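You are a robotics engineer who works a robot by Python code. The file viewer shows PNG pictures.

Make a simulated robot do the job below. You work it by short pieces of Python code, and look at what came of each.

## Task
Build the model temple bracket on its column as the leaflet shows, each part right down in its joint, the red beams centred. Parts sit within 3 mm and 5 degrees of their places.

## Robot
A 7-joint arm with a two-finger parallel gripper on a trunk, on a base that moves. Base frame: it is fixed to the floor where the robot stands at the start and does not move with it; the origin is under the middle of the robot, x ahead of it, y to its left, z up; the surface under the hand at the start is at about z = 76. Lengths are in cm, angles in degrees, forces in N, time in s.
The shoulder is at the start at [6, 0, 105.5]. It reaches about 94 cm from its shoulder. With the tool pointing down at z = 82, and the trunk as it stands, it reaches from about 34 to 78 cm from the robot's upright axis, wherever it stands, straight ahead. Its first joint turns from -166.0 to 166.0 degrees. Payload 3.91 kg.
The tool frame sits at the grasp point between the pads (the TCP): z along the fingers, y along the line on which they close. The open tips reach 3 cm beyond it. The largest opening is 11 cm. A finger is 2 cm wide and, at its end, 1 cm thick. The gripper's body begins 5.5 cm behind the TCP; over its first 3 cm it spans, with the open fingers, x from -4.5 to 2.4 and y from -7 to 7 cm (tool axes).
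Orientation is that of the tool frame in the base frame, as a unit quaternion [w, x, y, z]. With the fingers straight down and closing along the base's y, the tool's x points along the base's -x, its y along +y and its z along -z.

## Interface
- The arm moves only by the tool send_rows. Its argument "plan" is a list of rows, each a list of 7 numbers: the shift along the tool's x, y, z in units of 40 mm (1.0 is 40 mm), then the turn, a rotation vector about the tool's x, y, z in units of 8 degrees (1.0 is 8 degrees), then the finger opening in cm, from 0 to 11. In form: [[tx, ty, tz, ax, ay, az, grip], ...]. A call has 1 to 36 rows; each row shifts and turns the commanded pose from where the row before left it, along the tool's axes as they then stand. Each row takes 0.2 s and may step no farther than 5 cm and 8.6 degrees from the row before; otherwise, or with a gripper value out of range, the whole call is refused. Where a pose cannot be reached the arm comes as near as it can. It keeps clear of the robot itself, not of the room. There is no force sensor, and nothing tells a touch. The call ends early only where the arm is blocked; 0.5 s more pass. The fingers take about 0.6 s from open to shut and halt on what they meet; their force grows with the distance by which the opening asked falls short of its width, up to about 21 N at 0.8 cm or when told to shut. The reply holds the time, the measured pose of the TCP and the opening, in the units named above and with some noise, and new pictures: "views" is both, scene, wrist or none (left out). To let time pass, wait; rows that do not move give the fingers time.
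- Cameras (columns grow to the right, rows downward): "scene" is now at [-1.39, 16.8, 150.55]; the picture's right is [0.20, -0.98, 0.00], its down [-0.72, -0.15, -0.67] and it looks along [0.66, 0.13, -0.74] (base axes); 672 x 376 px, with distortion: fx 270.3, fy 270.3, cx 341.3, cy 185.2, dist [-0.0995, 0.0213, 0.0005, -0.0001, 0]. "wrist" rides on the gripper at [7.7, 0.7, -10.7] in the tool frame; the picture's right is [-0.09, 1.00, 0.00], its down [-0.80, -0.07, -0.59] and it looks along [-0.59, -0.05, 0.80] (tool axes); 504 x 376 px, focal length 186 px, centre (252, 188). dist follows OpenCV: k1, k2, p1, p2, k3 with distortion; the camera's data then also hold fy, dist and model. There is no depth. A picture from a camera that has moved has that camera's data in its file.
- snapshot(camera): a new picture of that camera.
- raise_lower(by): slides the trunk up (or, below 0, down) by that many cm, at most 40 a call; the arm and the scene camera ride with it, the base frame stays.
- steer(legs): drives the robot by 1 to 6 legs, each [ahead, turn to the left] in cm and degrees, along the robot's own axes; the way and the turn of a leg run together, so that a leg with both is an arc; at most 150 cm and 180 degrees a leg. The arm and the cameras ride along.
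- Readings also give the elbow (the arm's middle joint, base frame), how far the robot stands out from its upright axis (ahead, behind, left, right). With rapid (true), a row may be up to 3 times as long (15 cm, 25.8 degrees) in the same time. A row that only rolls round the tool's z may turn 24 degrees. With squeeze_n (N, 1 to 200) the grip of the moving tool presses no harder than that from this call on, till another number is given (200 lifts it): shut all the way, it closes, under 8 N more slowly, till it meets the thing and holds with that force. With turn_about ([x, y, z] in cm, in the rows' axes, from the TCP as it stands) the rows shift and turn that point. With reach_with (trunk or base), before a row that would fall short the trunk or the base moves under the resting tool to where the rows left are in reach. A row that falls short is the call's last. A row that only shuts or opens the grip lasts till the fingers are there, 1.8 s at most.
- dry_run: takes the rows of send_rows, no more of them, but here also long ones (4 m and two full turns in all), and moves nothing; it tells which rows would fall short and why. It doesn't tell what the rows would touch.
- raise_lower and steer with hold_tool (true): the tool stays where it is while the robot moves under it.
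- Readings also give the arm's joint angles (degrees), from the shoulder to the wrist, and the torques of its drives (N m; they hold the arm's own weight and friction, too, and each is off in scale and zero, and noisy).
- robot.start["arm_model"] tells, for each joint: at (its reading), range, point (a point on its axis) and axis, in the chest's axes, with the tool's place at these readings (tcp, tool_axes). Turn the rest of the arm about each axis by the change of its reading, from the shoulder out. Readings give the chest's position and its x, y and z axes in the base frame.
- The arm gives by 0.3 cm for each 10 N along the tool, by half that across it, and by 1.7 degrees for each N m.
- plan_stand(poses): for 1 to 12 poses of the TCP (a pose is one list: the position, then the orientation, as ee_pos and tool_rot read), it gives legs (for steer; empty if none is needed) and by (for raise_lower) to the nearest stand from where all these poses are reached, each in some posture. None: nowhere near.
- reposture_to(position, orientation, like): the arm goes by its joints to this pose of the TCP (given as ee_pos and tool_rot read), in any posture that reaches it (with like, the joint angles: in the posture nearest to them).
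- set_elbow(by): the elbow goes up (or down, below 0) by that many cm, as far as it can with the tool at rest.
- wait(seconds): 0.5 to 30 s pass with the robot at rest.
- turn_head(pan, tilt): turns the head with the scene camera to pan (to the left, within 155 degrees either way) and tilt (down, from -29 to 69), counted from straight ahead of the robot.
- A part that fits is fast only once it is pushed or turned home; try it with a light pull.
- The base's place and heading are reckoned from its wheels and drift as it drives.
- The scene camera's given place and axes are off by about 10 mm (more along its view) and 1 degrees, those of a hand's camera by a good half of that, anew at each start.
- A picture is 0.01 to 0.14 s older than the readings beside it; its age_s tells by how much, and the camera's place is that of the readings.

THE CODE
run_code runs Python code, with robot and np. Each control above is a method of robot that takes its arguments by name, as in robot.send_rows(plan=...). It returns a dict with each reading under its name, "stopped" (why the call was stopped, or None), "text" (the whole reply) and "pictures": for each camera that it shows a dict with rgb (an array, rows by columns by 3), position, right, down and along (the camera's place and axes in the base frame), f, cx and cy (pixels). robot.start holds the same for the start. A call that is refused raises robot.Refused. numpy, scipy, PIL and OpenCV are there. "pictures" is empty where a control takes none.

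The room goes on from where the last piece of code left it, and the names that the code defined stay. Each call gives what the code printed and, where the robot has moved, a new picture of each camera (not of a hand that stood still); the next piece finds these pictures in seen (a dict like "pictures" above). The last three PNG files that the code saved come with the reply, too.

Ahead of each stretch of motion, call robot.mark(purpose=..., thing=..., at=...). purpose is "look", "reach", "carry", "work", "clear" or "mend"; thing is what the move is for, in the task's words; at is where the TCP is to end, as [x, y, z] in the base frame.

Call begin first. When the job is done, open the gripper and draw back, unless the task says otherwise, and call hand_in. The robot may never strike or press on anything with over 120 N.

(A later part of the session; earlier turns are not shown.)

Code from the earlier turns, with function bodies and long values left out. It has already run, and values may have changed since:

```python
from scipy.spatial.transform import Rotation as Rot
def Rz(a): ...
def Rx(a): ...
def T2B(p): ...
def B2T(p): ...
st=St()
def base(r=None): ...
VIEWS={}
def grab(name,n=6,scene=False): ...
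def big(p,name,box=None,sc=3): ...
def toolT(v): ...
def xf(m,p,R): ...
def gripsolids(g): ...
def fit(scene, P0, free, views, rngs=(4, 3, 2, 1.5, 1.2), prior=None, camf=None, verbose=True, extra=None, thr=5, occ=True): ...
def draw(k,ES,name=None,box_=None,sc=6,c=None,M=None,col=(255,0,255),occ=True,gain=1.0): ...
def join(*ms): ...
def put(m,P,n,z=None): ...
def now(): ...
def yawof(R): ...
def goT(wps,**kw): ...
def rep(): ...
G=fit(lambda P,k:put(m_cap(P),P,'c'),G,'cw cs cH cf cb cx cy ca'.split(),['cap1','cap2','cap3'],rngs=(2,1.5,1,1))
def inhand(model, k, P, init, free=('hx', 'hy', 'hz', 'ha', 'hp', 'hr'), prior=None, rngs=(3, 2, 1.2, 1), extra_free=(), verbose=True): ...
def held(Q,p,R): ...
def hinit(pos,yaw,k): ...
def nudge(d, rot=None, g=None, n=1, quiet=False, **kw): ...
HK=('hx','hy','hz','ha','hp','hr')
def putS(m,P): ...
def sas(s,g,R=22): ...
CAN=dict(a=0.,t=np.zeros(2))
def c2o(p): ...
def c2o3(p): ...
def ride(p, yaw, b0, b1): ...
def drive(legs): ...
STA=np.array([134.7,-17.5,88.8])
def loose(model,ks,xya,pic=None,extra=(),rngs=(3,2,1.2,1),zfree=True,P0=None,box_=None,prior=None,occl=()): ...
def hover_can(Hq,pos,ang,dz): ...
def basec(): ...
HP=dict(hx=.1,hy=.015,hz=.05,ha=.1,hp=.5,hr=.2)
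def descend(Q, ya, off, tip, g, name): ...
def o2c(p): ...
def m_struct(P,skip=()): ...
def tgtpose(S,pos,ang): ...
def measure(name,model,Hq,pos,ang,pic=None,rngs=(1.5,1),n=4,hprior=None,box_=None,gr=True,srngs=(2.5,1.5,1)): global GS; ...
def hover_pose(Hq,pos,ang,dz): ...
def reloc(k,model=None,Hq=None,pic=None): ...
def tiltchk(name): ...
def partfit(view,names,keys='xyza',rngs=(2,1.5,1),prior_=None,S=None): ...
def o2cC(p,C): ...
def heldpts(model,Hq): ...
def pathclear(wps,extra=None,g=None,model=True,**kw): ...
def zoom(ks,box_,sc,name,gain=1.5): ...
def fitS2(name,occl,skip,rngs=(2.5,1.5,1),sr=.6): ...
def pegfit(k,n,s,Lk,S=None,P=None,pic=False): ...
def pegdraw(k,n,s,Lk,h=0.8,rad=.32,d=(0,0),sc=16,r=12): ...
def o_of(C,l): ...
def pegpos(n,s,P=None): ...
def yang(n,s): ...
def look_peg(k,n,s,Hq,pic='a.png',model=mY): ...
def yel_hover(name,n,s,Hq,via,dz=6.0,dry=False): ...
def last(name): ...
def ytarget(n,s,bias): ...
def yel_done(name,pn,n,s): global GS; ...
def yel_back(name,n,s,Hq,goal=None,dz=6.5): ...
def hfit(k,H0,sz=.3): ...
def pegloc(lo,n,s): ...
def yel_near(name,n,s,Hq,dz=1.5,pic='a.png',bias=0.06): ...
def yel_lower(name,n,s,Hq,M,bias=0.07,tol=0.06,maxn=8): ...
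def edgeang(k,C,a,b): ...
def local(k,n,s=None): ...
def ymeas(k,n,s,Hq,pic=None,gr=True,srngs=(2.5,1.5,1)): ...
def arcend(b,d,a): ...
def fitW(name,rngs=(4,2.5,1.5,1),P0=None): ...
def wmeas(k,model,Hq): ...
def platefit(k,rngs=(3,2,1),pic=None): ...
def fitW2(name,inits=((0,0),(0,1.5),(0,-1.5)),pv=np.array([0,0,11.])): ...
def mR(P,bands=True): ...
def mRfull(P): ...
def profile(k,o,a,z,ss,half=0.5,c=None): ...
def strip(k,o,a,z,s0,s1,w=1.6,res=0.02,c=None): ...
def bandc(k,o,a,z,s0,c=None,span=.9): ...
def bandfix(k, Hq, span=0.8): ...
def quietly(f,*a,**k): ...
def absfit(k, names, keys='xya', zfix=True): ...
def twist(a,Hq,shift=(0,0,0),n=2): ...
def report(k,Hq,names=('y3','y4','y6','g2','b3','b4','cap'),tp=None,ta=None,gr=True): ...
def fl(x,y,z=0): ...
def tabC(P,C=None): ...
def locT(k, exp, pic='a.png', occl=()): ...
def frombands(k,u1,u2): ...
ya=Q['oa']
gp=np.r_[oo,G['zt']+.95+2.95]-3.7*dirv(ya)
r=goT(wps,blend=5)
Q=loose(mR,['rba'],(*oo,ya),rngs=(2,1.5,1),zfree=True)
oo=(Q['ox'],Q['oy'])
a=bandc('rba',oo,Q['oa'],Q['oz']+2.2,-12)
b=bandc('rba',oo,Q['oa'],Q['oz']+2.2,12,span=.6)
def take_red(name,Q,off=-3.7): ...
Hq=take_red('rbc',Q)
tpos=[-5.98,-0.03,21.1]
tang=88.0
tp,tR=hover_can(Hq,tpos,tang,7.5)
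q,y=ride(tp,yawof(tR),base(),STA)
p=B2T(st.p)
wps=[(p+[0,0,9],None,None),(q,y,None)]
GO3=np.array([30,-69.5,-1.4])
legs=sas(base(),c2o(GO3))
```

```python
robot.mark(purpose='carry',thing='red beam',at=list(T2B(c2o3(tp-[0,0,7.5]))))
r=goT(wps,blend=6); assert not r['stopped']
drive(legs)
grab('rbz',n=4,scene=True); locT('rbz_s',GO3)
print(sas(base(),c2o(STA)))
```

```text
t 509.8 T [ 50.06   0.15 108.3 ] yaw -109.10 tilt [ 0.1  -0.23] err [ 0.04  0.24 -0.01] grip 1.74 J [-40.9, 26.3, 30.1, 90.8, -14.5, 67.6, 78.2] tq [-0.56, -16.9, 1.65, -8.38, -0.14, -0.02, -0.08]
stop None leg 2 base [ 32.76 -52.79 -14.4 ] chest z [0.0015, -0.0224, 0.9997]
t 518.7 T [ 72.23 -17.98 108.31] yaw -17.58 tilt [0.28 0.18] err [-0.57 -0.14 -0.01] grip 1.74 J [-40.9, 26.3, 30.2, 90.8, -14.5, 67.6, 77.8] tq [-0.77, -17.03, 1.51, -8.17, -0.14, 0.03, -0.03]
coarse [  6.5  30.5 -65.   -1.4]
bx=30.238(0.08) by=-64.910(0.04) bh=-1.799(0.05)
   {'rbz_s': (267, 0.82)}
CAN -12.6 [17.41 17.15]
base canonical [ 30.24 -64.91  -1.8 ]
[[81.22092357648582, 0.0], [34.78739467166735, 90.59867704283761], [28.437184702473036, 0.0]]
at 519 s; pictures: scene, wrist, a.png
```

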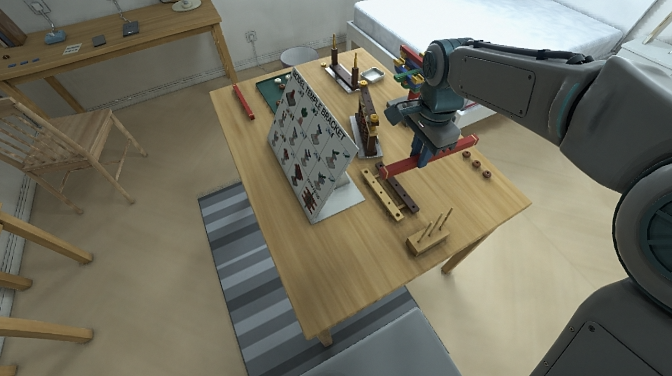

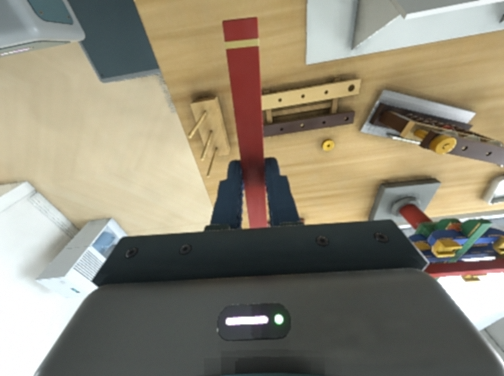

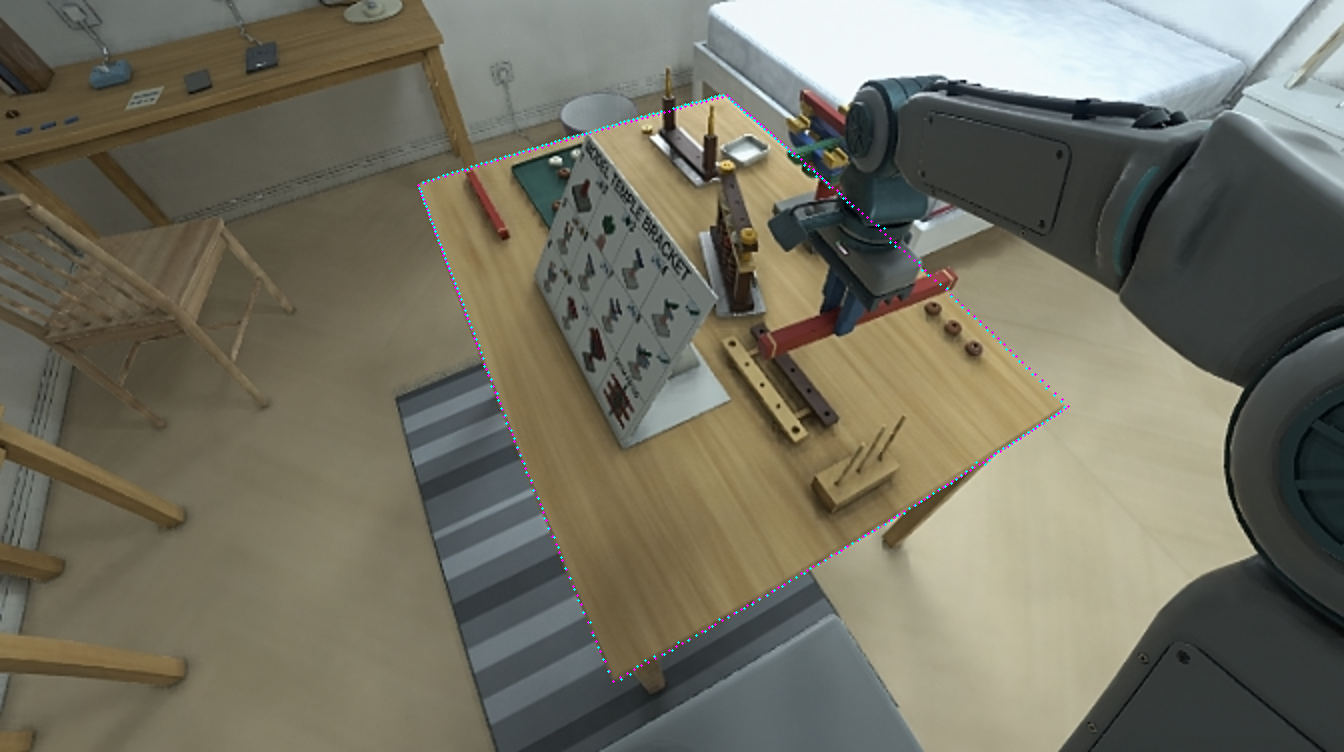

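```python
b1=arcend(base(),70,-3.5); legs=[[70,-3.5]]+sas(b1,c2o(STA+[.7,0,0])); print(o2c(b1),legs)
robot.mark(purpose='carry',thing='red beam',at=list(T2B(c2o3(tp-[0,0,7.5]))))
drive(legs)
grab('rbh',n=4,scene=True); locT('rbh_s',STA,pic=None); BEXP=basec()
Hq=bandfix('rbh',Hq)
S=reloc('rbh',mR,Hq,pic='a.png')
```

```text
[100.09276544 -69.24212049  -5.29867704] [[70, -3.5], [10.67073991379154, 0.0], [36.13129819570299, 94.09867704283761], [31.289142854253456, 0.0]]
stop None leg 3 base [142.68 -28.48  76.9 ] chest z [-0.0003, 0.0003, 1.0]
t 529.1 T [106.61  10.46 108.12] yaw 73.33 tilt [-0.01  0.44] err [-0.21 -0.3  -0.2 ] grip 1.74 J [-38.2, 22.2, 30.6, 94.8, -12.5, 66.2, 75.5] tq [-0.61, -15.75, 1.76, -8.24, -0.09, 0.0, -0.08]
coarse [  5.22 134.2  -17.    89.3 ]
bx=133.867(0.03) by=-17.136(0.04) bh=88.956(0.04)
   {'rbh_s': (226, 0.2)}
CAN -12.06 [15.34 16.24]
base canonical [133.87 -17.14  88.96]
band shift 0.016 width 0.33
coarse [  5.22 114.52  12.71 -15.11]
px=114.447(0.04) py=12.575(0.03) pa=-15.147(0.57) zt=75.767(0.03) sr=-0.336(0.11) sp=-0.035(0.13) wx=-0.000(0.03) wy=0.006(0.03) wa=-0.119(0.57)
   {'rbh': (510, 0.37)}
CAN -12.1 [15.27 16.53]
base canonical [134.01 -17.31  89.  ]
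at 529 s; pictures: scene, wrist, a.png
```

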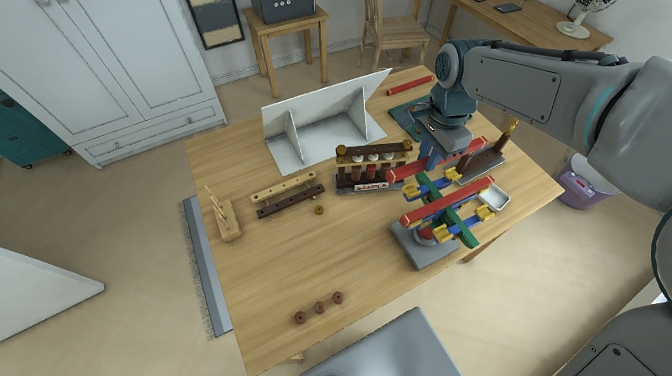

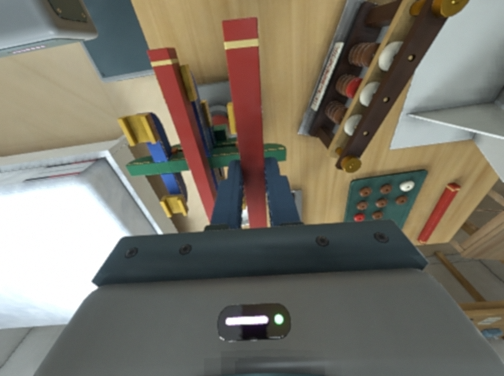

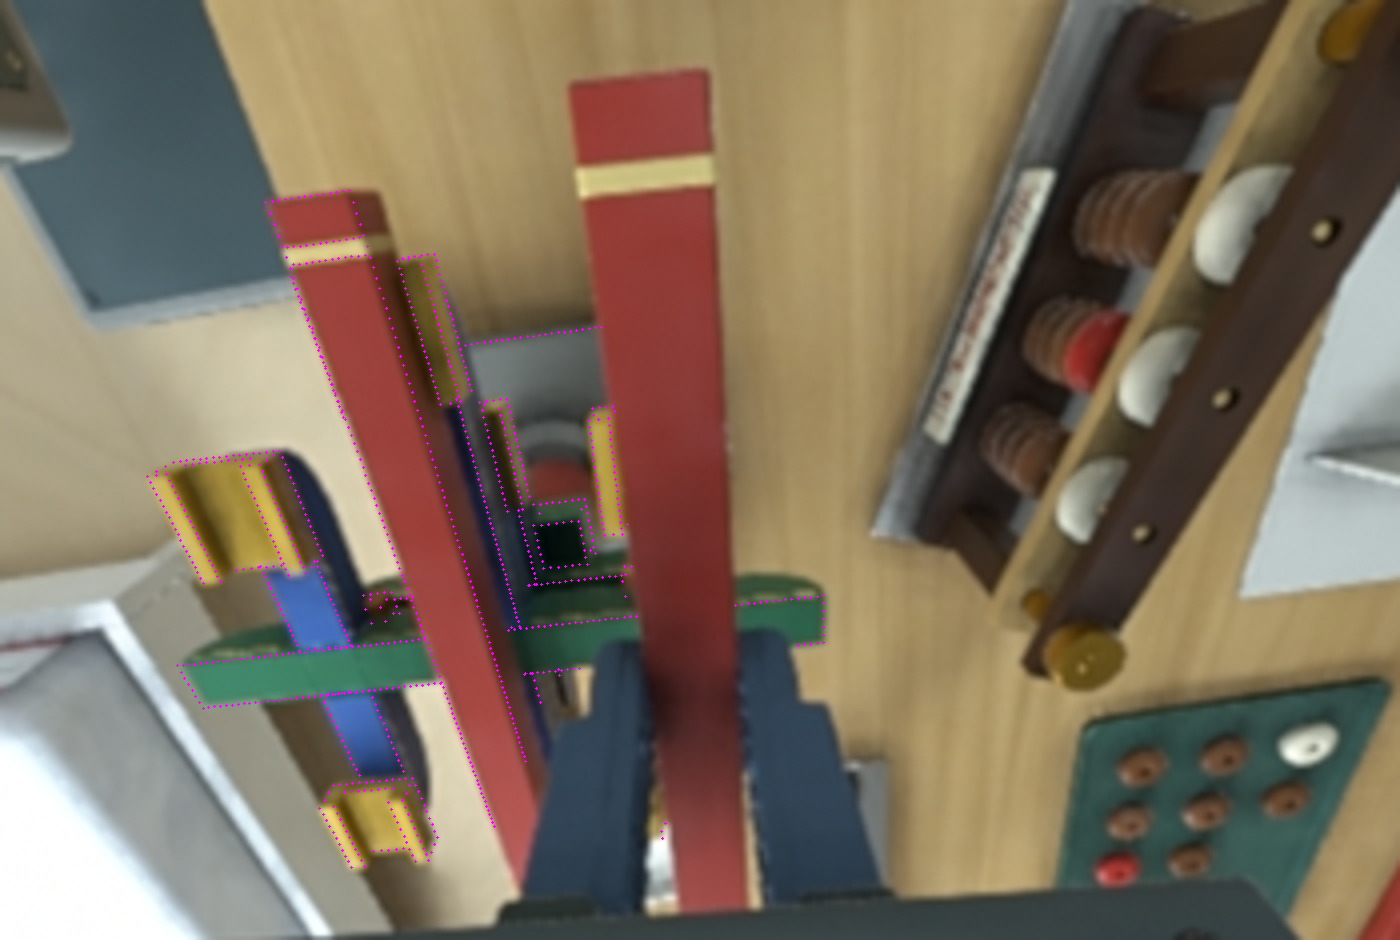

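```python
G.update(wa=0.,wx=0.,wy=0.,pa=S['pa']+S['wa'])
tpos=[-5.99,-0.03,21.15]; tang=87.6
H2,e,r_=measure('rbh',mR,Hq,tpos,tang,gr=False)
Hq=dict(H2,hz=-4.05)
hp_,hR=hover_pose(Hq,tpos,tang,2.6)
robot.mark(purpose='carry',thing='red beam',at=list(T2B(hp_-[0,0,2.6])))
r=goT([(hp_,hR,None)],vmax=2.5); assert not r['stopped']
grab('rbm',n=6,scene=True)
H2,e,r_=measure('rbm',mR,Hq,tpos,tang,pic='a.png',gr=False,hprior=HP)
partfit('rbm',['y6','r1','g2'],'xyza',S=VIEWS['rbm']['S'])
big(VIEWS['rbm_s'],'b.png',(370,140,520,270),8)
```

```text
hand [3.71, 0.0, -4.01, -0.05, 0.47, 0.03] 96 | col [114.45, 12.58, -15.15, 75.77, -0.34, -0.03, -0.0, 0.01, -0.12] 510 
   ERR [-0.99 -0.13  7.23] rot [0.34 0.22 0.95] tq [-0.61, -15.75, 1.76, -8.24]
t 531.1 T [107.41  10.15 103.41] yaw 72.33 tilt [0.16 0.86] err [-0.12 -0.4  -0.06] grip 1.74 J [-38.6, 23.5, 29.2, 100.9, -14.0, 58.6, 77.6] tq [-0.49, -16.65, 1.16, -7.85, -0.14, 0.06, -0.11]
 hand [3.7, 0.0, -4.05, -0.06, 0.75, 0.04] 94 | col [114.46, 12.61, -14.69, 75.77, -0.4, 0.14, 0.01, -0.02, -0.47] 536 
   ERR [-0.15 -0.45  2.49] rot [ 0.56 -0.03 -0.17] tq [-0.49, -16.65, 1.16, -7.85]
y6 {'x': (-6.24, 0.01), 'y': (-6.06, 0.04), 'z': (19.86, 0.1), 'a': (267.87, 0.58)} 60
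r1 {'x': (-0.09, 0.08), 'y': (-0.04, 0.01), 'z': (21.3, 0.14), 'a': (89.63, 0.16)} 72
g2 {'x': (0.0, 0.03), 'y': (-0.07, 0.04), 'z': (17.24, 0.04), 'a': (179.56, 0.21)} 38
at 531 s; pictures: scene, wrist, a.png, b.png
```

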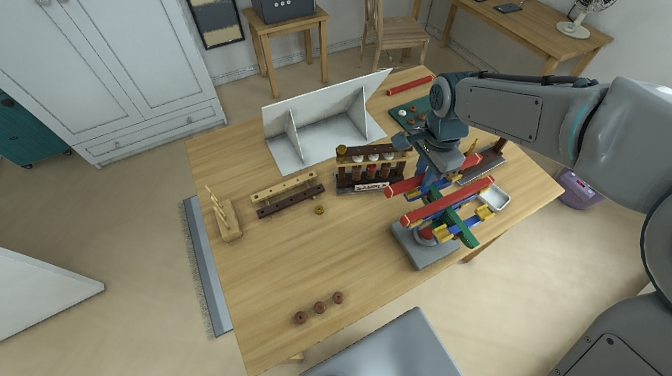

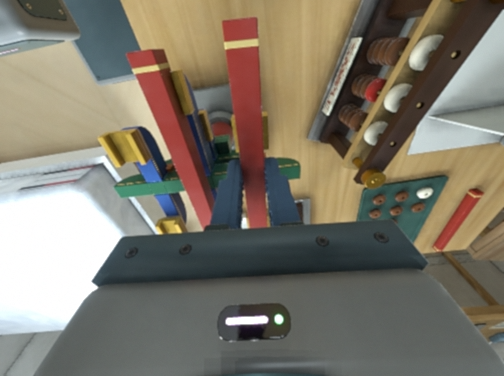

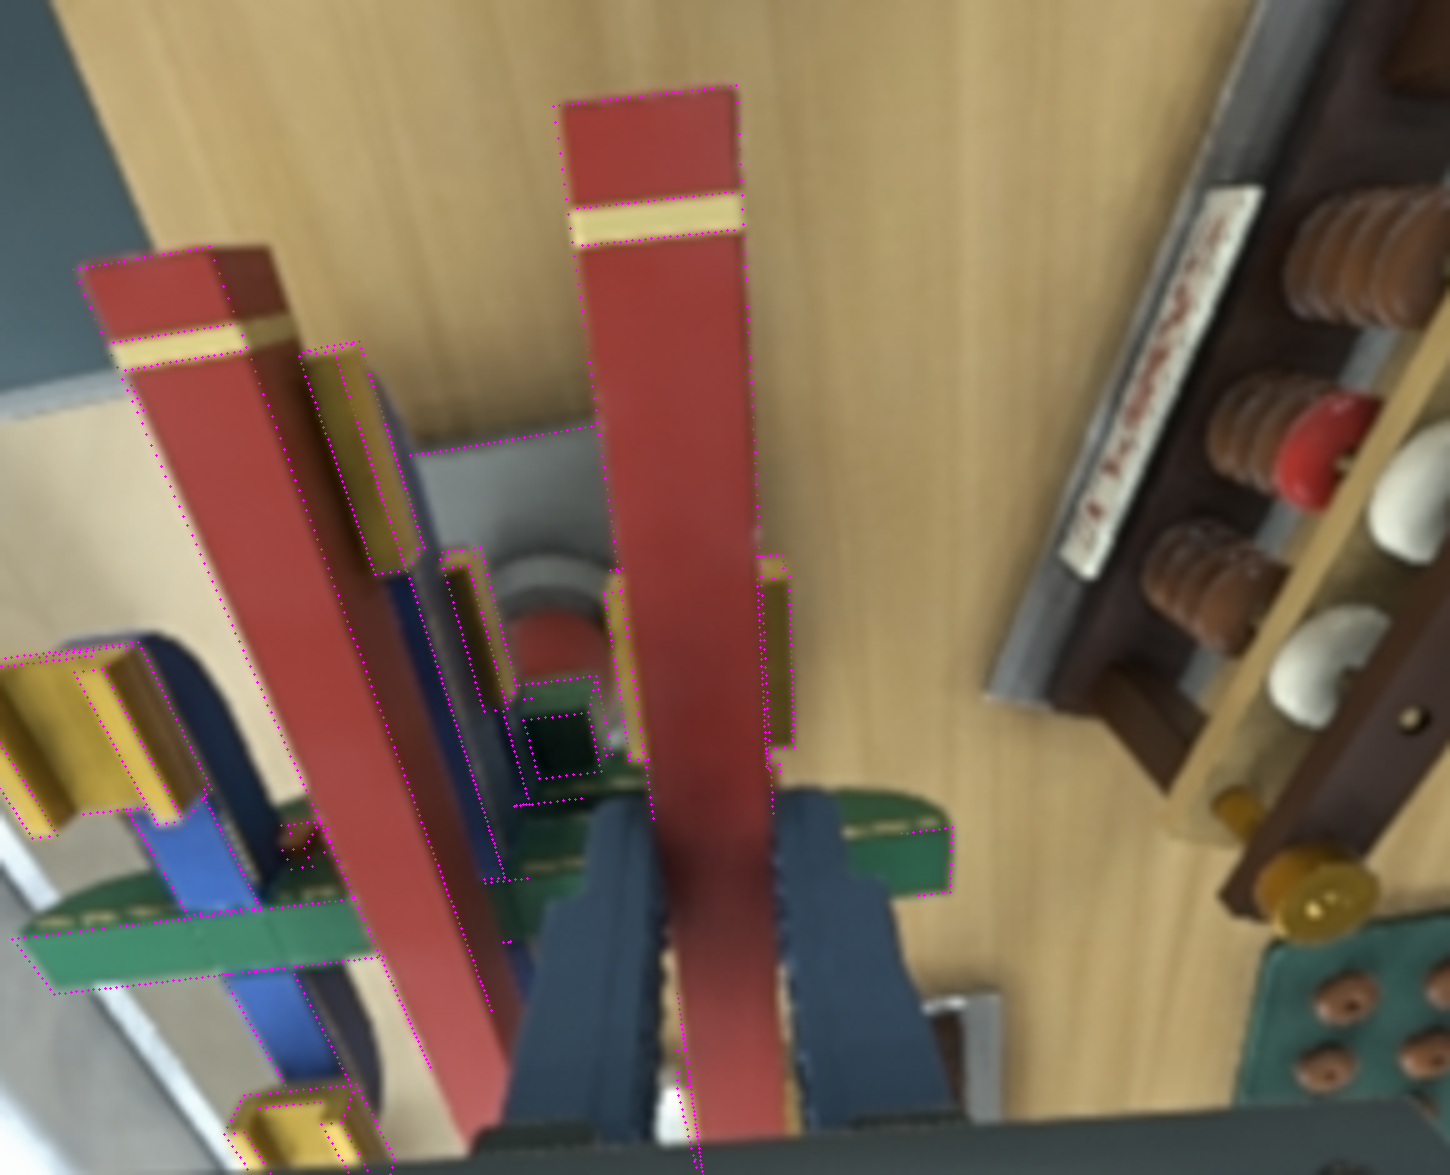

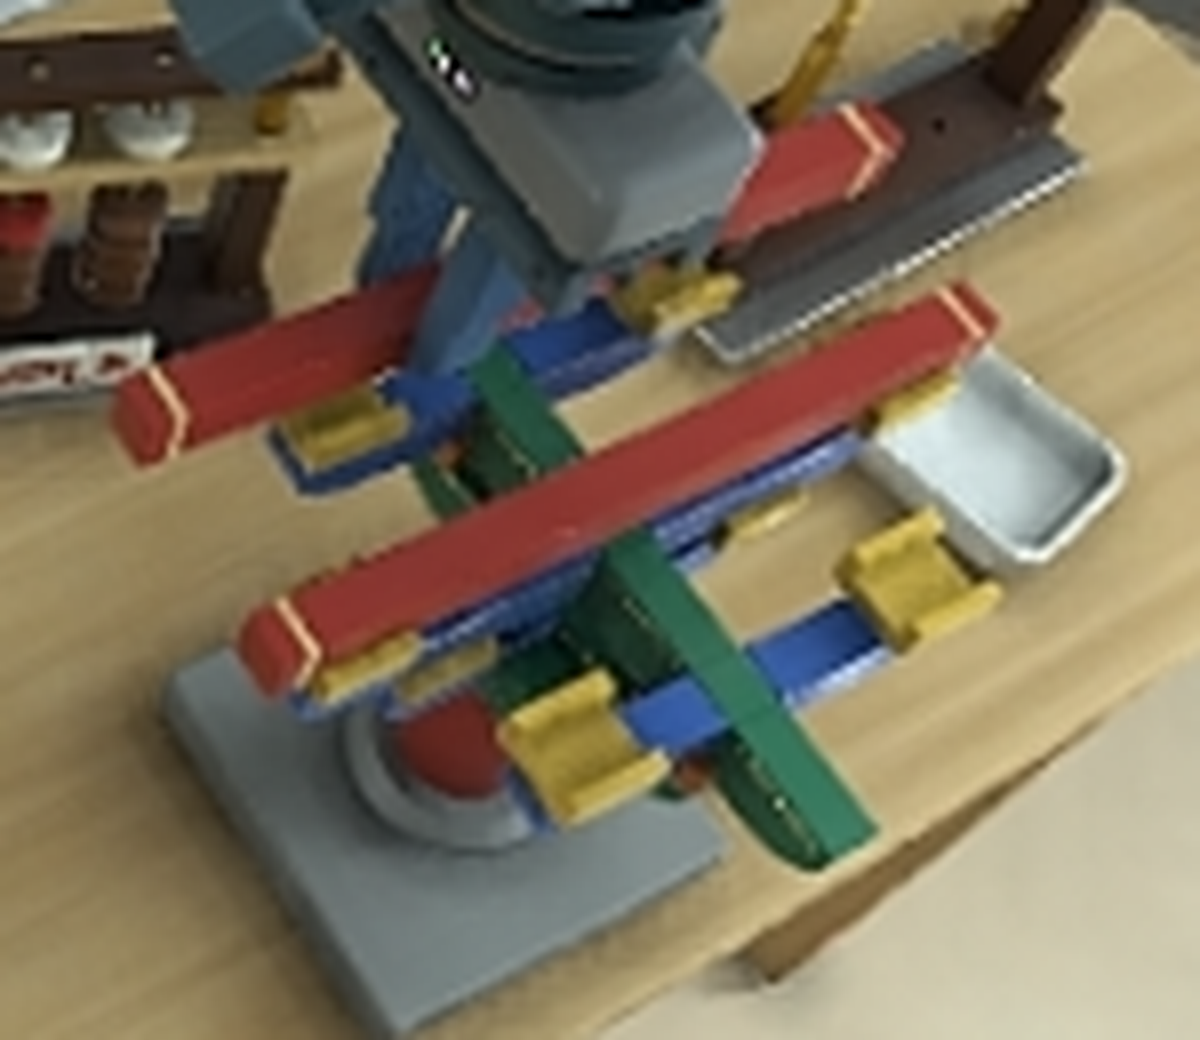

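```python
def scenefit(k,Hq,pic=None,box_=(370,140,520,270)):
    # structure in the scene picture, then the held beam against it
    v=VIEWS[k]; S=v['S']; ks=k+'_s'; p,R=toolT(v); q,Rq=held(Hq,p,R)
    gs=[s@R.T+p for s in gripsolids(v['grip'])]; part=xf(mR(G),q,Rq)
    st_=m_struct(S)
    def s1(P,kk): a=putS(st_,P); return a[0],a[1]+gs+part[1]
    P=fit(s1,dict(S),'px py pa zt'.split(),[ks],rngs=(4,2.5,1.5,1),prior=dict(px=1,py=1,zt=.5,pa=.7),verbose=False); n1=len(fit.M[ks]['ei'])
    # the held beam as the wrist camera has it, in the structure's frame
    p0,R0=tgtpose(S,[0,0,0],0); ql=R0.T@(q-p0); Rl=R0.T@Rq; p1,R1=tgtpose(P,[0,0,0],0); SO=putS(st_,P)[1]
    def s2(Q,kk):
        a=xf(xf(mRfull(G),ql+[Q['ex'],Q['ey'],Q['ez']],Rz(Q['ea'])@Rx(Q['er'])@Rl),p1,R1); return a[0],a[1]+SO+[(s-p0)@R0@R1.T+p1 for s in gs]
    Q=fit(s2,dict(ex=0.,ey=0.,ez=0.,ea=0.,er=0.),'ex ey ez ea er'.split(),[ks],rngs=(2,1.2,1),prior=dict(ex=.04,ey=.15,ez=.3,ea=.1,er=1.5),verbose=False)
    Rn=Rz(Q['ea'])@Rx(Q['er'])@Rl
    print('scene: shift',[round(P[f]-S[f],2) for f in 'px py pa zt'.split()],n1,'| beam by wrist',ql.round(2),'rise %.2f'%np.degrees(Rl[2,0]),'| by scene',(ql+[Q['ex'],Q['ey'],Q['ez']]).round(2),'rise %.2f (%.2f)'%(np.degrees(Rn[2,0]),fit.sd['er']),len(fit.M[ks]['ei']))
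    if pic: draw(ks,join(s2(Q,ks),putS(st_,P)),pic,box_,8)
    return P,Q
P,Qs=scenefit('rbm',H2,'a.png')
```

```text
scene: shift [-0.03, -0.08, -0.25, -0.05] 399 | beam by wrist [-6.02 -0.52 23.64] rise 0.54 | by scene [-6.03 -0.57 23.8 ] rise 1.02 (0.29) 89
at 531 s; pictures: a.png
```

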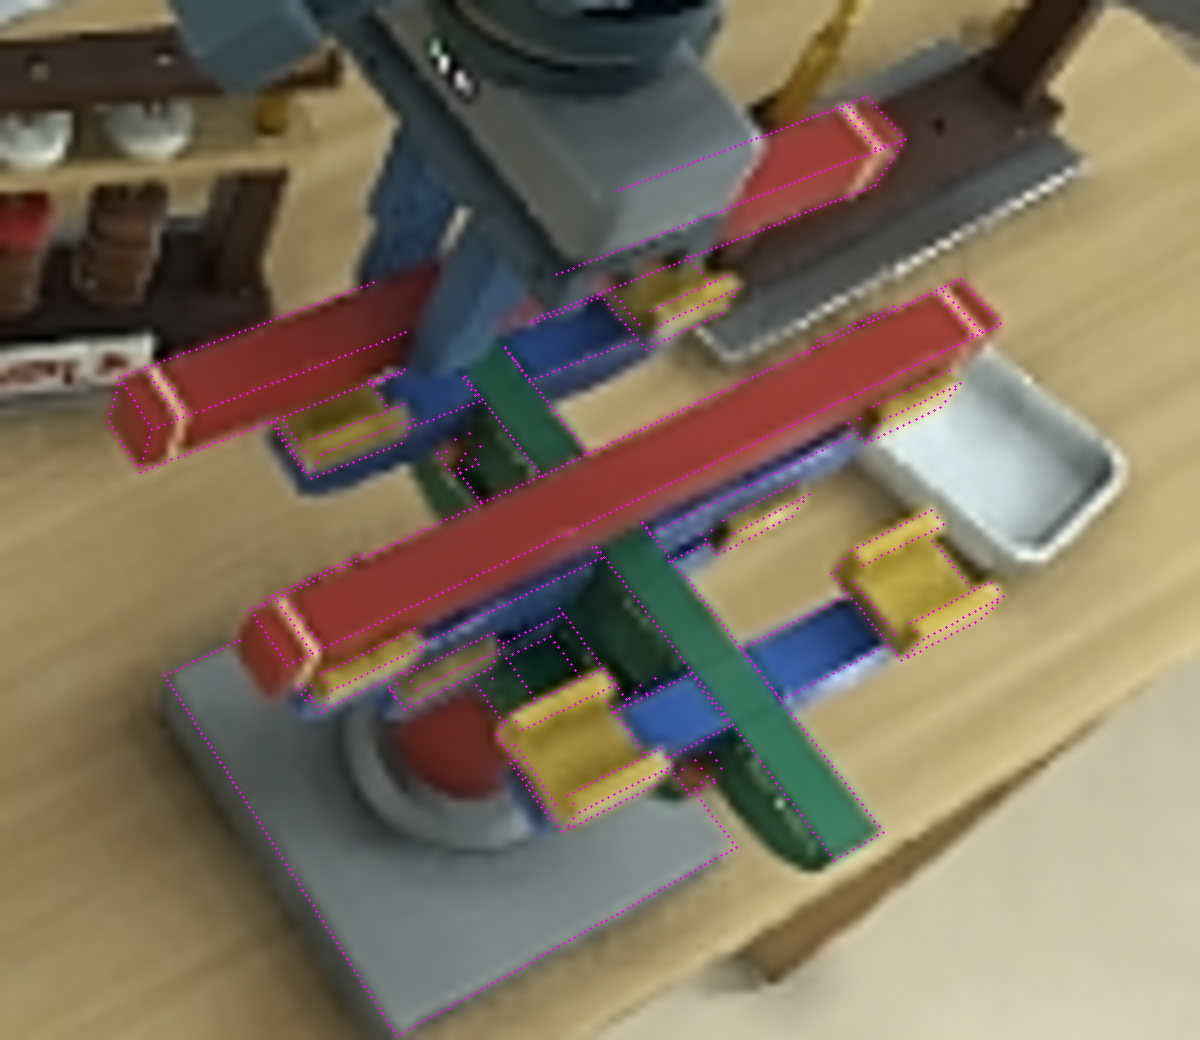

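```python
HR=dict(HP,hp=.08)
Hq=dict(H2,hp=0.25,hz=-4.03)
H2,e,r_=measure('rbm',mR,Hq,tpos,tang,gr=False,hprior=HR)
def step(e,r_,zto,kr=.9,kp=.9,n=2):
    # bring the held part's centre to the target, turning about that centre
    p,R=now(); c=held(Hq,p,R)[0]; rv=-np.array(r_)*kr; d=(Rot.from_rotvec(np.radians(rv)).as_matrix()-np.eye(3))@(p-c)
    nudge(d+[-e[0]*kp,-e[1]*kp,-(e[2]-zto)],rot=rv,n=n,quiet=True)
robot.mark(purpose='work',thing='red beam',at=list(st.p-[0,0,e[2]]))
step(e,r_,1.2)
grab('rbl1',n=6,scene=True)
H2,e,r_=measure('rbl1',mR,Hq,tpos,tang,gr=False,hprior=HR,pic='a.png'); print(tiltchk('rbl1'))
partfit('rbl1',['y6','r1','g2'],'xyza',S=VIEWS['rbl1']['S'])
P,Qs=scenefit('rbl1',H2,'b.png')
```

```text
hand [3.72, 0.0, -4.02, -0.06, 0.26, 0.05] 94 | col [114.46, 12.61, -14.69, 75.77, -0.4, 0.14, 0.01, -0.02, -0.47] 536 
   ERR [-0.14 -0.43  2.52] rot [ 1.03 -0.17 -0.17] tq [-0.49, -16.65, 1.16, -7.85]
 hand [3.72, 0.01, -4.02, -0.06, 0.26, 0.02] 97 | col [114.54, 12.64, -15.03, 75.83, -0.47, 0.15, -0.0, -0.01, -0.13] 563 
   ERR [-0.02 -0.1   1.17] rot [ 0.21 -0.29 -0.11] tq [-0.64, -17.06, 1.16, -7.88]
(array([-1.03522426,  0.17458755]), 537)
y6 {'x': (-6.24, 0.01), 'y': (-6.03, 0.03), 'z': (19.75, 0.09), 'a': (268.11, 0.51)} 69
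r1 {'x': (-0.12, 0.07), 'y': (-0.03, 0.01), 'z': (21.33, 0.12), 'a': (89.65, 0.15)} 76
g2 {'x': (0.0, 0.03), 'y': (-0.07, 0.04), 'z': (17.25, 0.04), 'a': (179.58, 0.19)} 40
scene: shift [-0.1, -0.14, -0.19, -0.1] 384 | beam by wrist [-5.98 -0.15 22.32] rise 0.29 | by scene [-6.   -0.22 22.52] rise 0.41 (0.29) 84
at 532 s; pictures: scene, wrist, a.png, b.png
```

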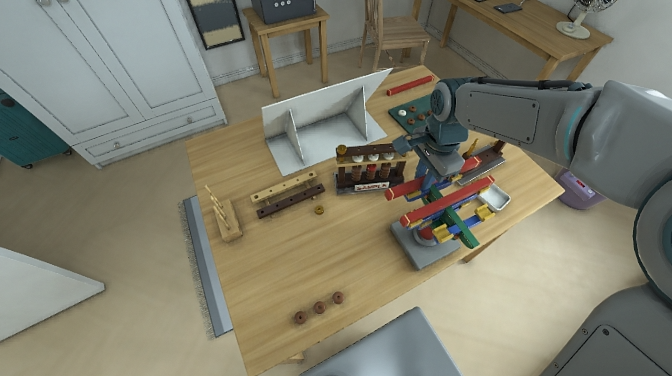

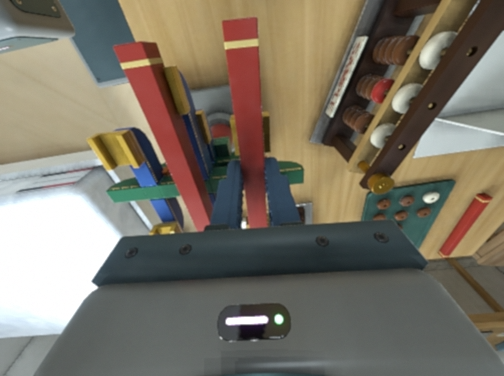

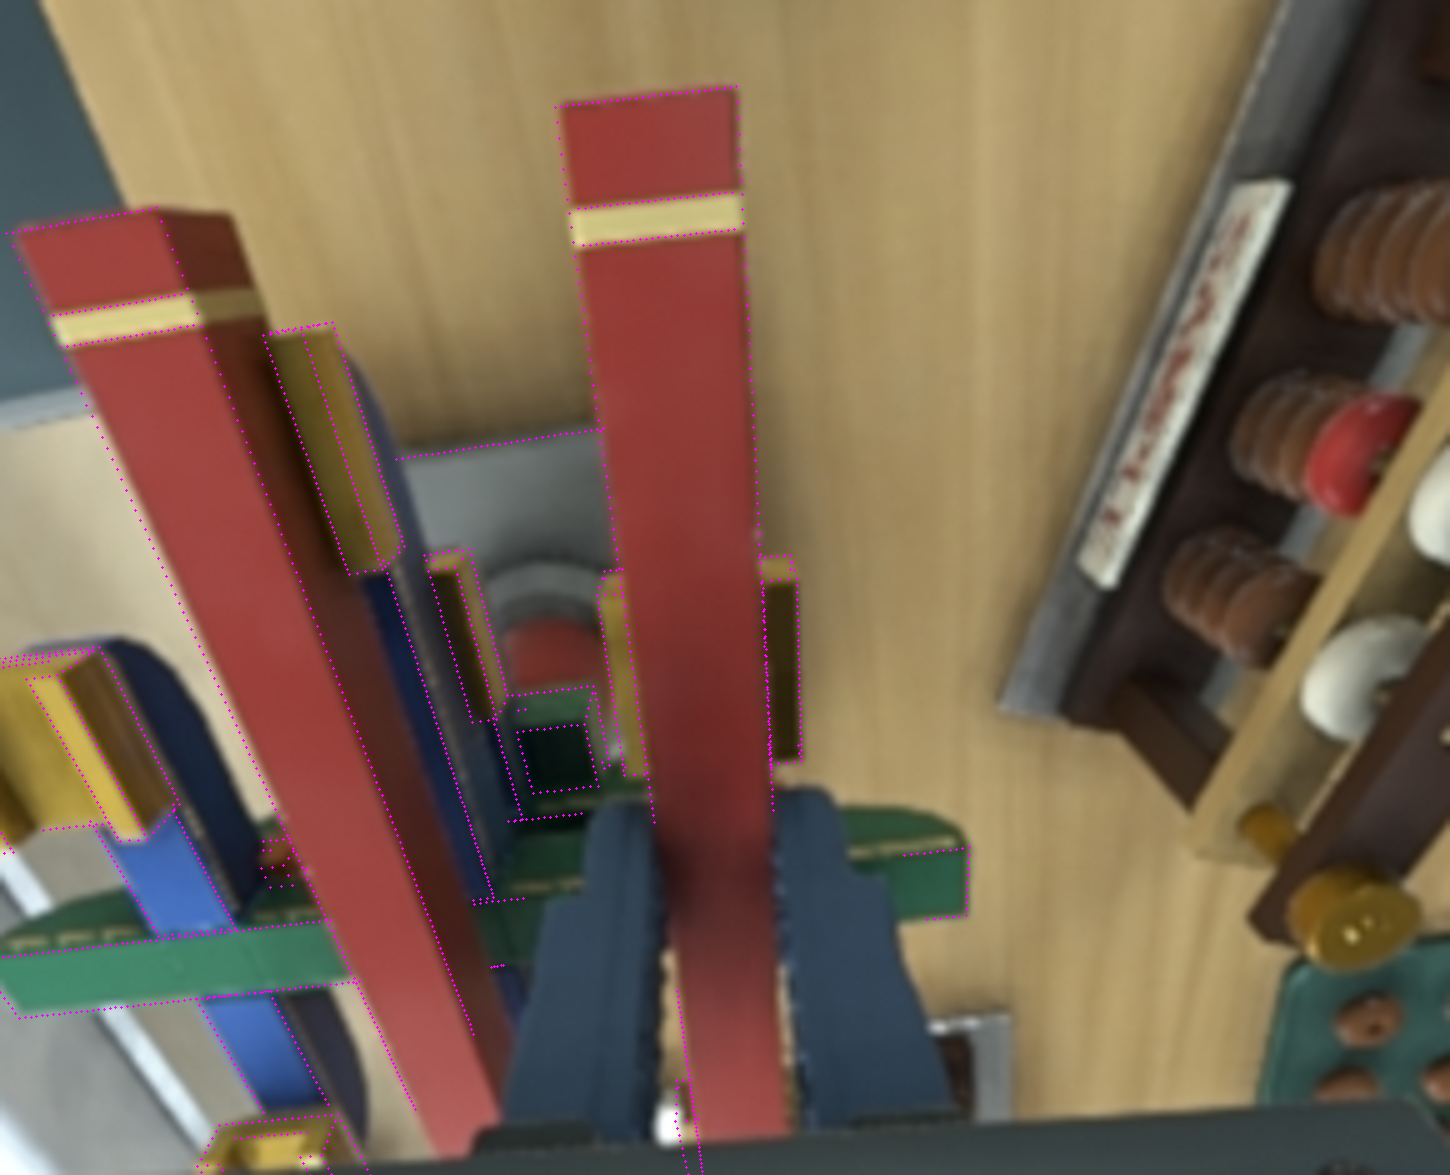

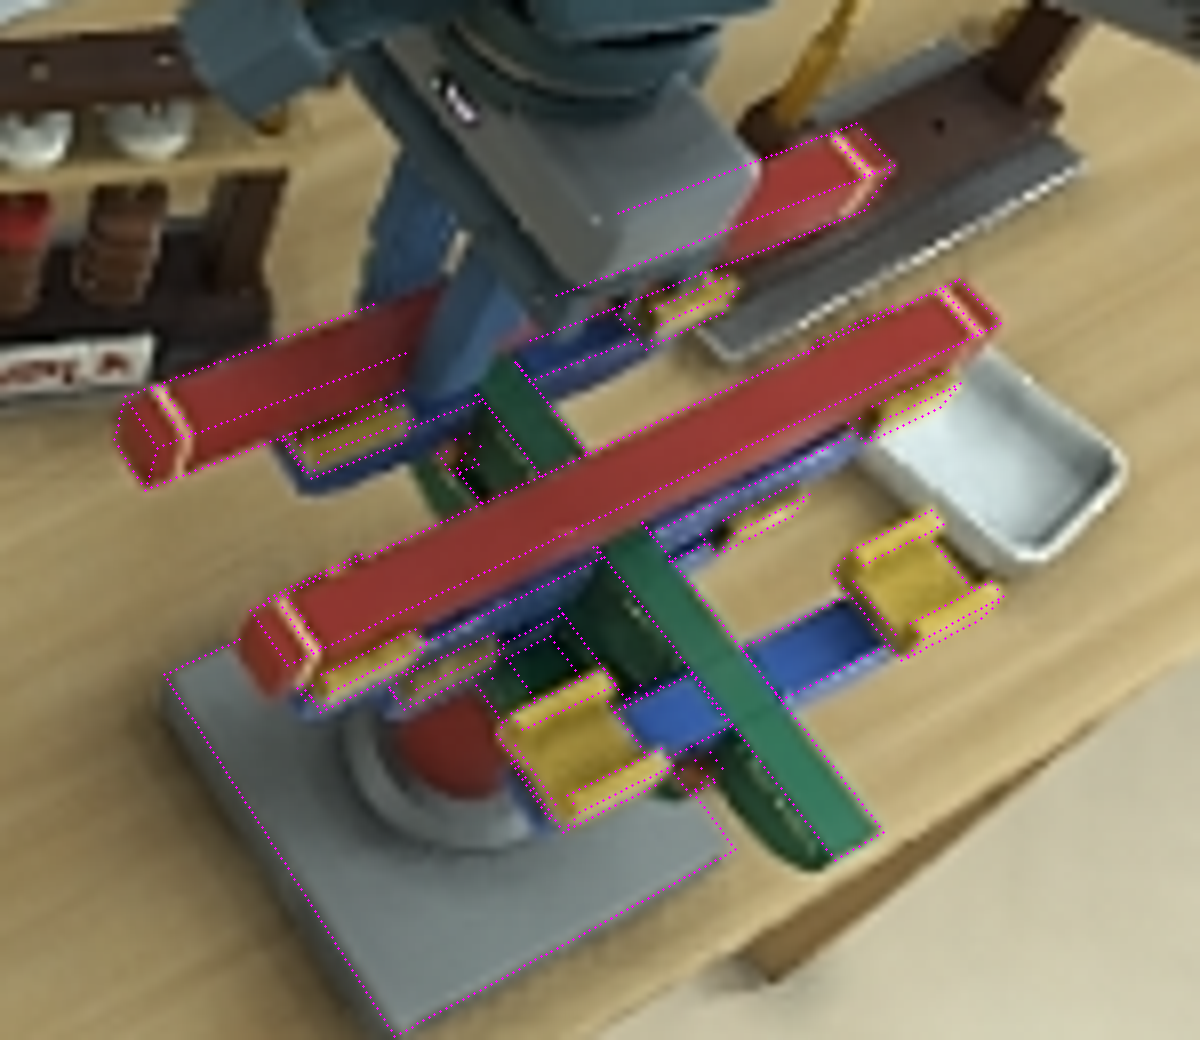

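```python
tpos=[-5.965,-0.02,21.15]; tang=87.4
H2,e,r_=measure('rbl1',mR,Hq,tpos,tang,gr=False,hprior=HR)
step(e,r_,0.55,kr=.8,kp=.7)
grab('rbl2',n=6,scene=True)
H2,e,r_=measure('rbl2',mR,Hq,tpos,tang,gr=False,hprior=HR,pic='a.png'); print(tiltchk('rbl2'))
partfit('rbl2',['y6','r1','g2'],'xyza',S=VIEWS['rbl2']['S'])
P,Qs=scenefit('rbl2',H2,'b.png')
```

```text
hand [3.72, 0.01, -4.02, -0.06, 0.26, 0.02] 97 | col [114.54, 12.64, -15.03, 75.83, -0.47, 0.15, -0.0, -0.01, -0.13] 563 
   ERR [-0.05 -0.11  1.17] rot [ 0.21 -0.29  0.09] tq [-0.64, -17.06, 1.16, -7.88]
 hand [3.72, 0.01, -4.02, -0.05, 0.26, 0.02] 97 | col [114.48, 12.65, -14.99, 75.81, -0.27, 0.14, 0.0, -0.01, -0.25] 569 
   ERR [0.02 0.03 0.55] rot [-0.24  0.01  0.13] tq [-0.98, -15.87, 1.34, -7.9]
(array([-0.67572458,  0.10436363]), 541)
y6 {'x': (-6.22, 0.01), 'y': (-6.03, 0.03), 'z': (19.78, 0.09), 'a': (266.5, 0.49)} 70
r1 {'x': (-0.09, 0.07), 'y': (-0.03, 0.01), 'z': (21.24, 0.12), 'a': (89.75, 0.14)} 76
g2 {'x': (-0.02, 0.02), 'y': (-0.08, 0.03), 'z': (17.28, 0.03), 'a': (179.67, 0.16)} 41
scene: shift [-0.05, -0.09, -0.17, -0.13] 378 | beam by wrist [-5.96e+00  1.00e-02  2.17e+01] rise -0.23 | by scene [-5.96 -0.04 21.81] rise -0.34 (0.31) 84
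at 533 s; pictures: scene, wrist, a.png, b.png
```

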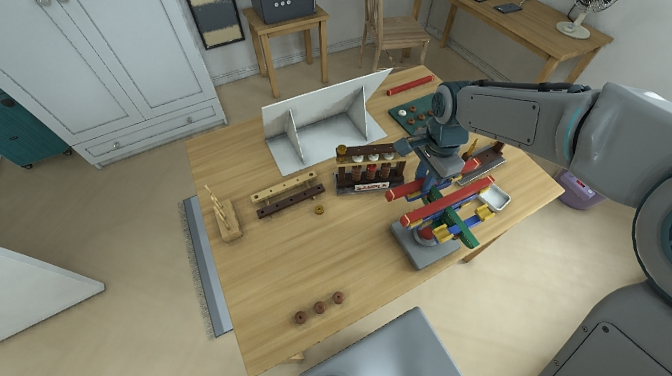

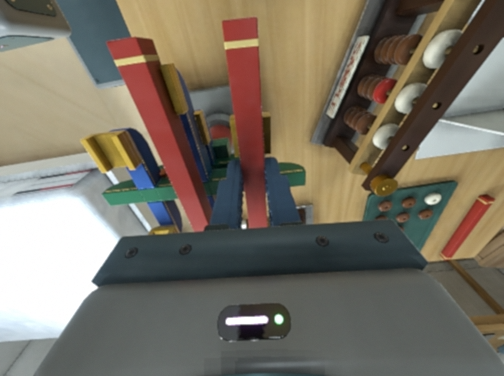

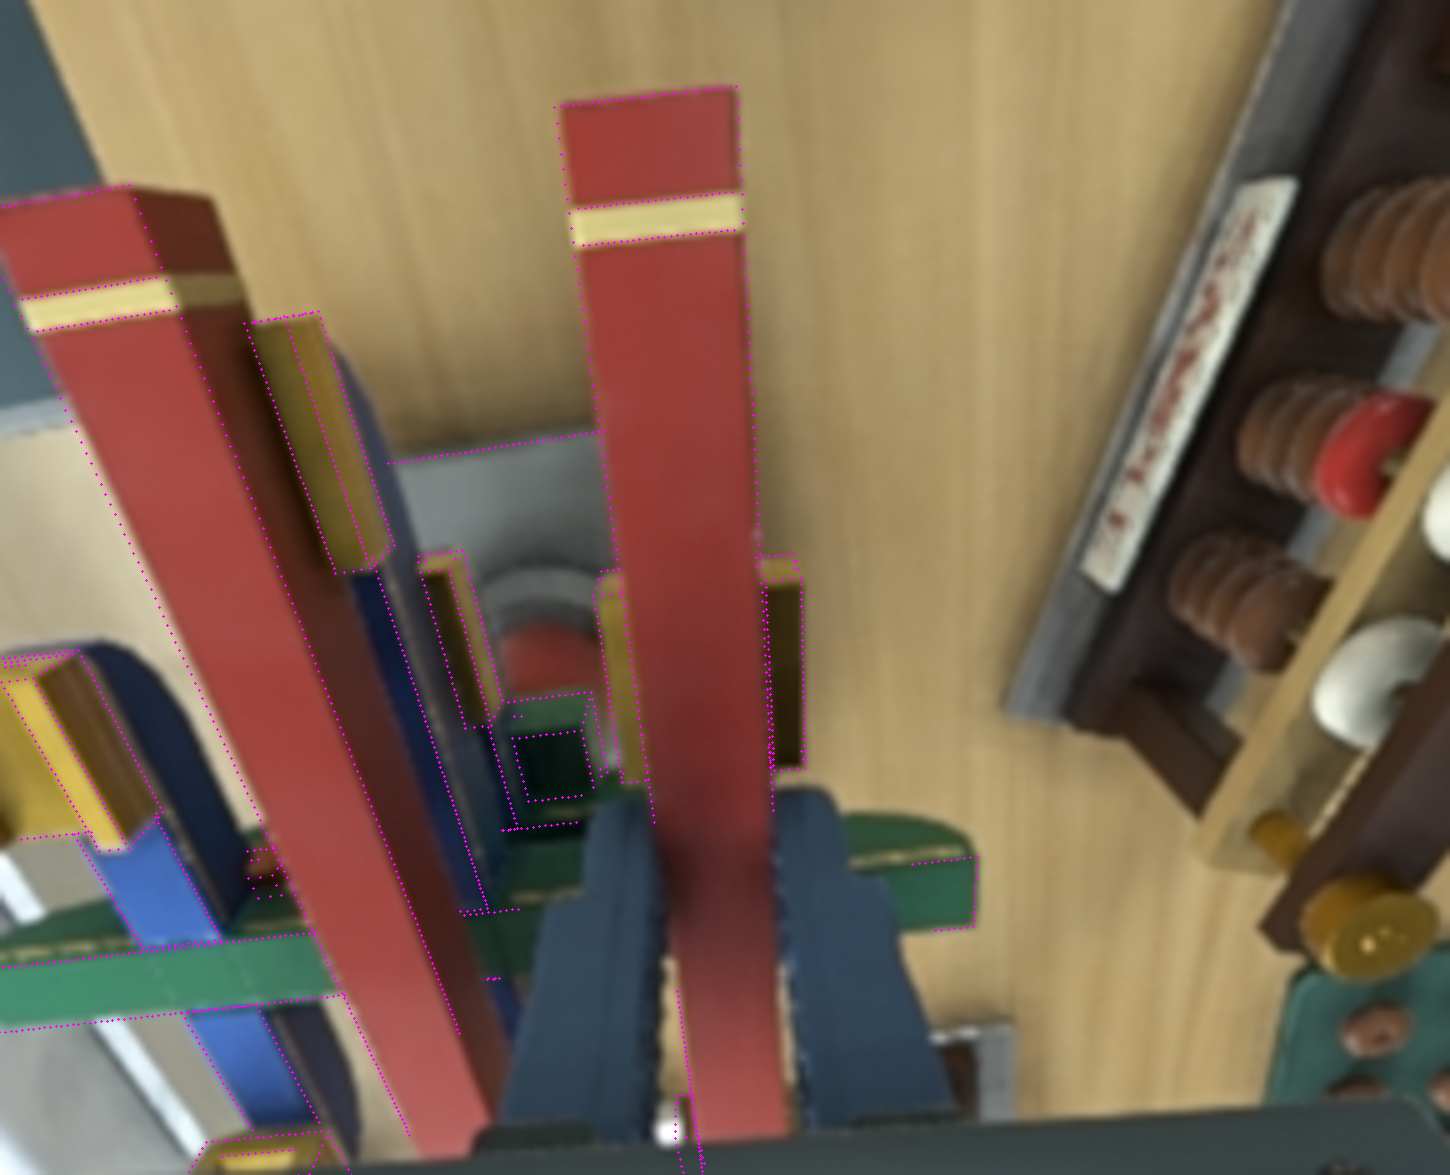

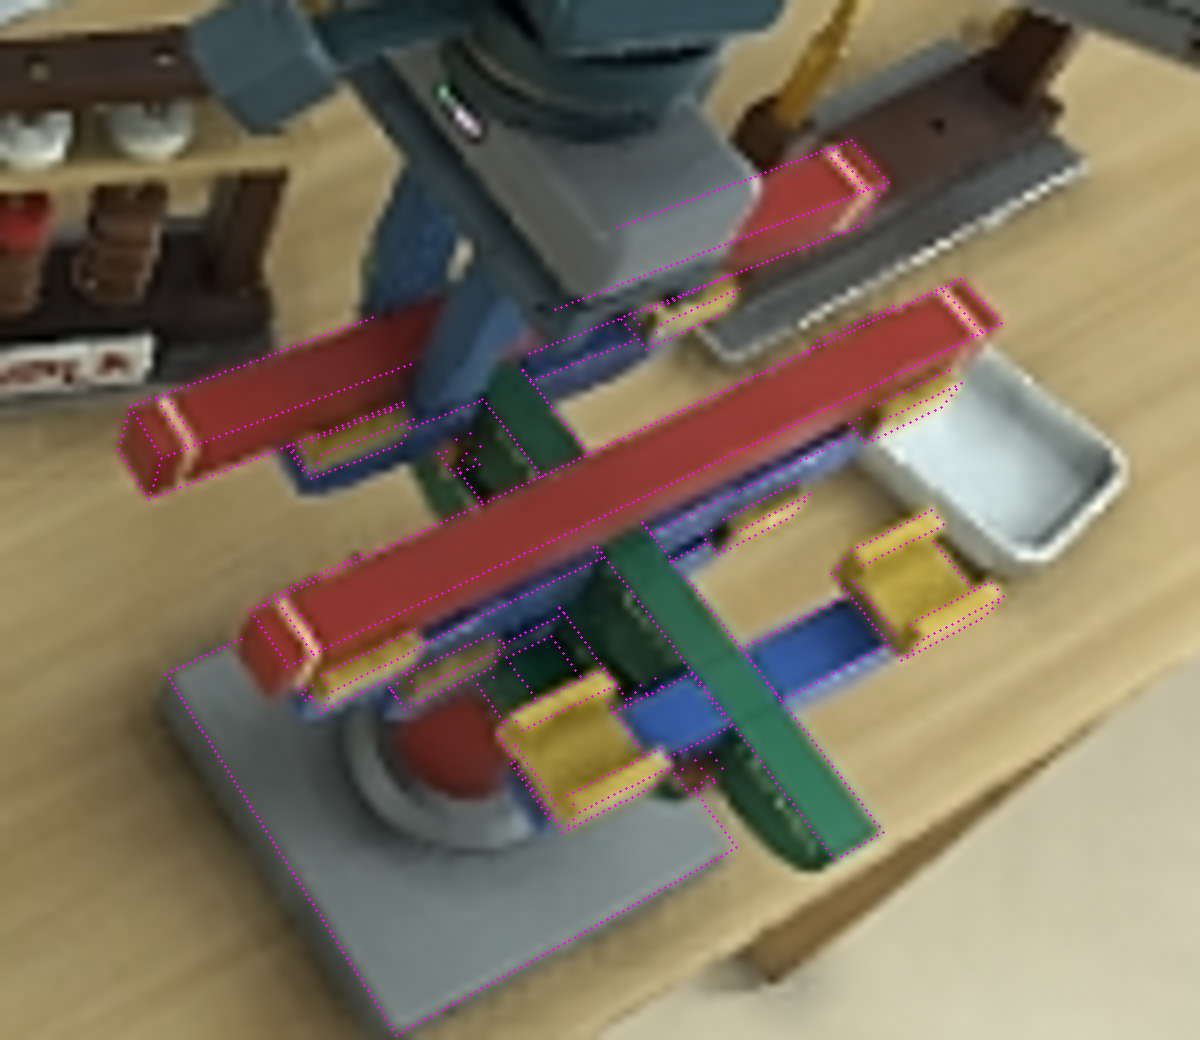

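```python
step(e,[r_[0]*.5,0,0],0.17,kr=.8,kp=.3)
grab('rbl3',n=6,scene=True)
H2,e,r_=measure('rbl3',mR,Hq,tpos,tang,gr=False,hprior=HR); t,n=tiltchk('rbl3'); print(t,n)
if abs(t[1])<1 and abs(H2['hz']-Hq['hz'])<.08:
    twist(3.0,Hq,shift=(-0.03,0,0),n=3)
    tpos=[-5.99,-0.02,21.15]; tang=90.
    G.update(b3_a=90.,y6_x=-6.0,y7_x=-5.98,y6_a=270.,y7_a=90.)
    grab('rbt1',n=6,scene=True)
    H2,e,r_=measure('rbt1',mR,Hq,tpos,tang,gr=False,hprior=HR,pic='a.png'); print(tiltchk('rbt1'))
    partfit('rbt1',['y6','r1','g2'],'xyza',S=VIEWS['rbt1']['S'])
    P,Qs=scenefit('rbt1',H2,'b.png')
```

```text
hand [3.72, 0.01, -4.02, -0.05, 0.26, 0.02] 97 | col [114.47, 12.57, -15.04, 75.8, -0.37, 0.19, 0.0, 0.0, -0.24] 540 
   ERR [ 0.07 -0.03  0.33] rot [-0.12  0.03  0.23] tq [-1.04, -16.18, 1.01, -7.15]
[-0.56953585  0.15060799] 548
 hand [3.72, 0.01, -4.02, -0.04, 0.26, 0.02] 97 | col [114.37, 12.58, -15.36, 75.84, -0.34, 0.22, 0.01, -0.01, 0.12] 525 
   ERR [ 0.08 -0.06  0.11] rot [-0.32 -0.06  0.46] tq [-1.38, -16.22, 0.82, -7.99]
(array([-0.98198881,  0.13495498]), 525)
y6 {'x': (-5.82, 0.01), 'y': (-6.03, 0.04), 'z': (19.74, 0.08), 'a': (269.97, 0.54)} 76
r1 {'x': (-0.13, 0.06), 'y': (-0.03, 0.01), 'z': (21.31, 0.1), 'a': (89.78, 0.14)} 80
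g2 {'x': (0.0, 0.02), 'y': (-0.09, 0.04), 'z': (17.26, 0.03), 'a': (179.78, 0.18)} 40
scene: shift [0.06, -0.03, -0.09, -0.14] 381 | beam by wrist [-5.9  -0.05 21.26] rise -0.29 | by scene [-5.91 -0.11 21.43] rise -0.29 (0.31) 63
at 534 s; pictures: scene, wrist, a.png, b.png
```

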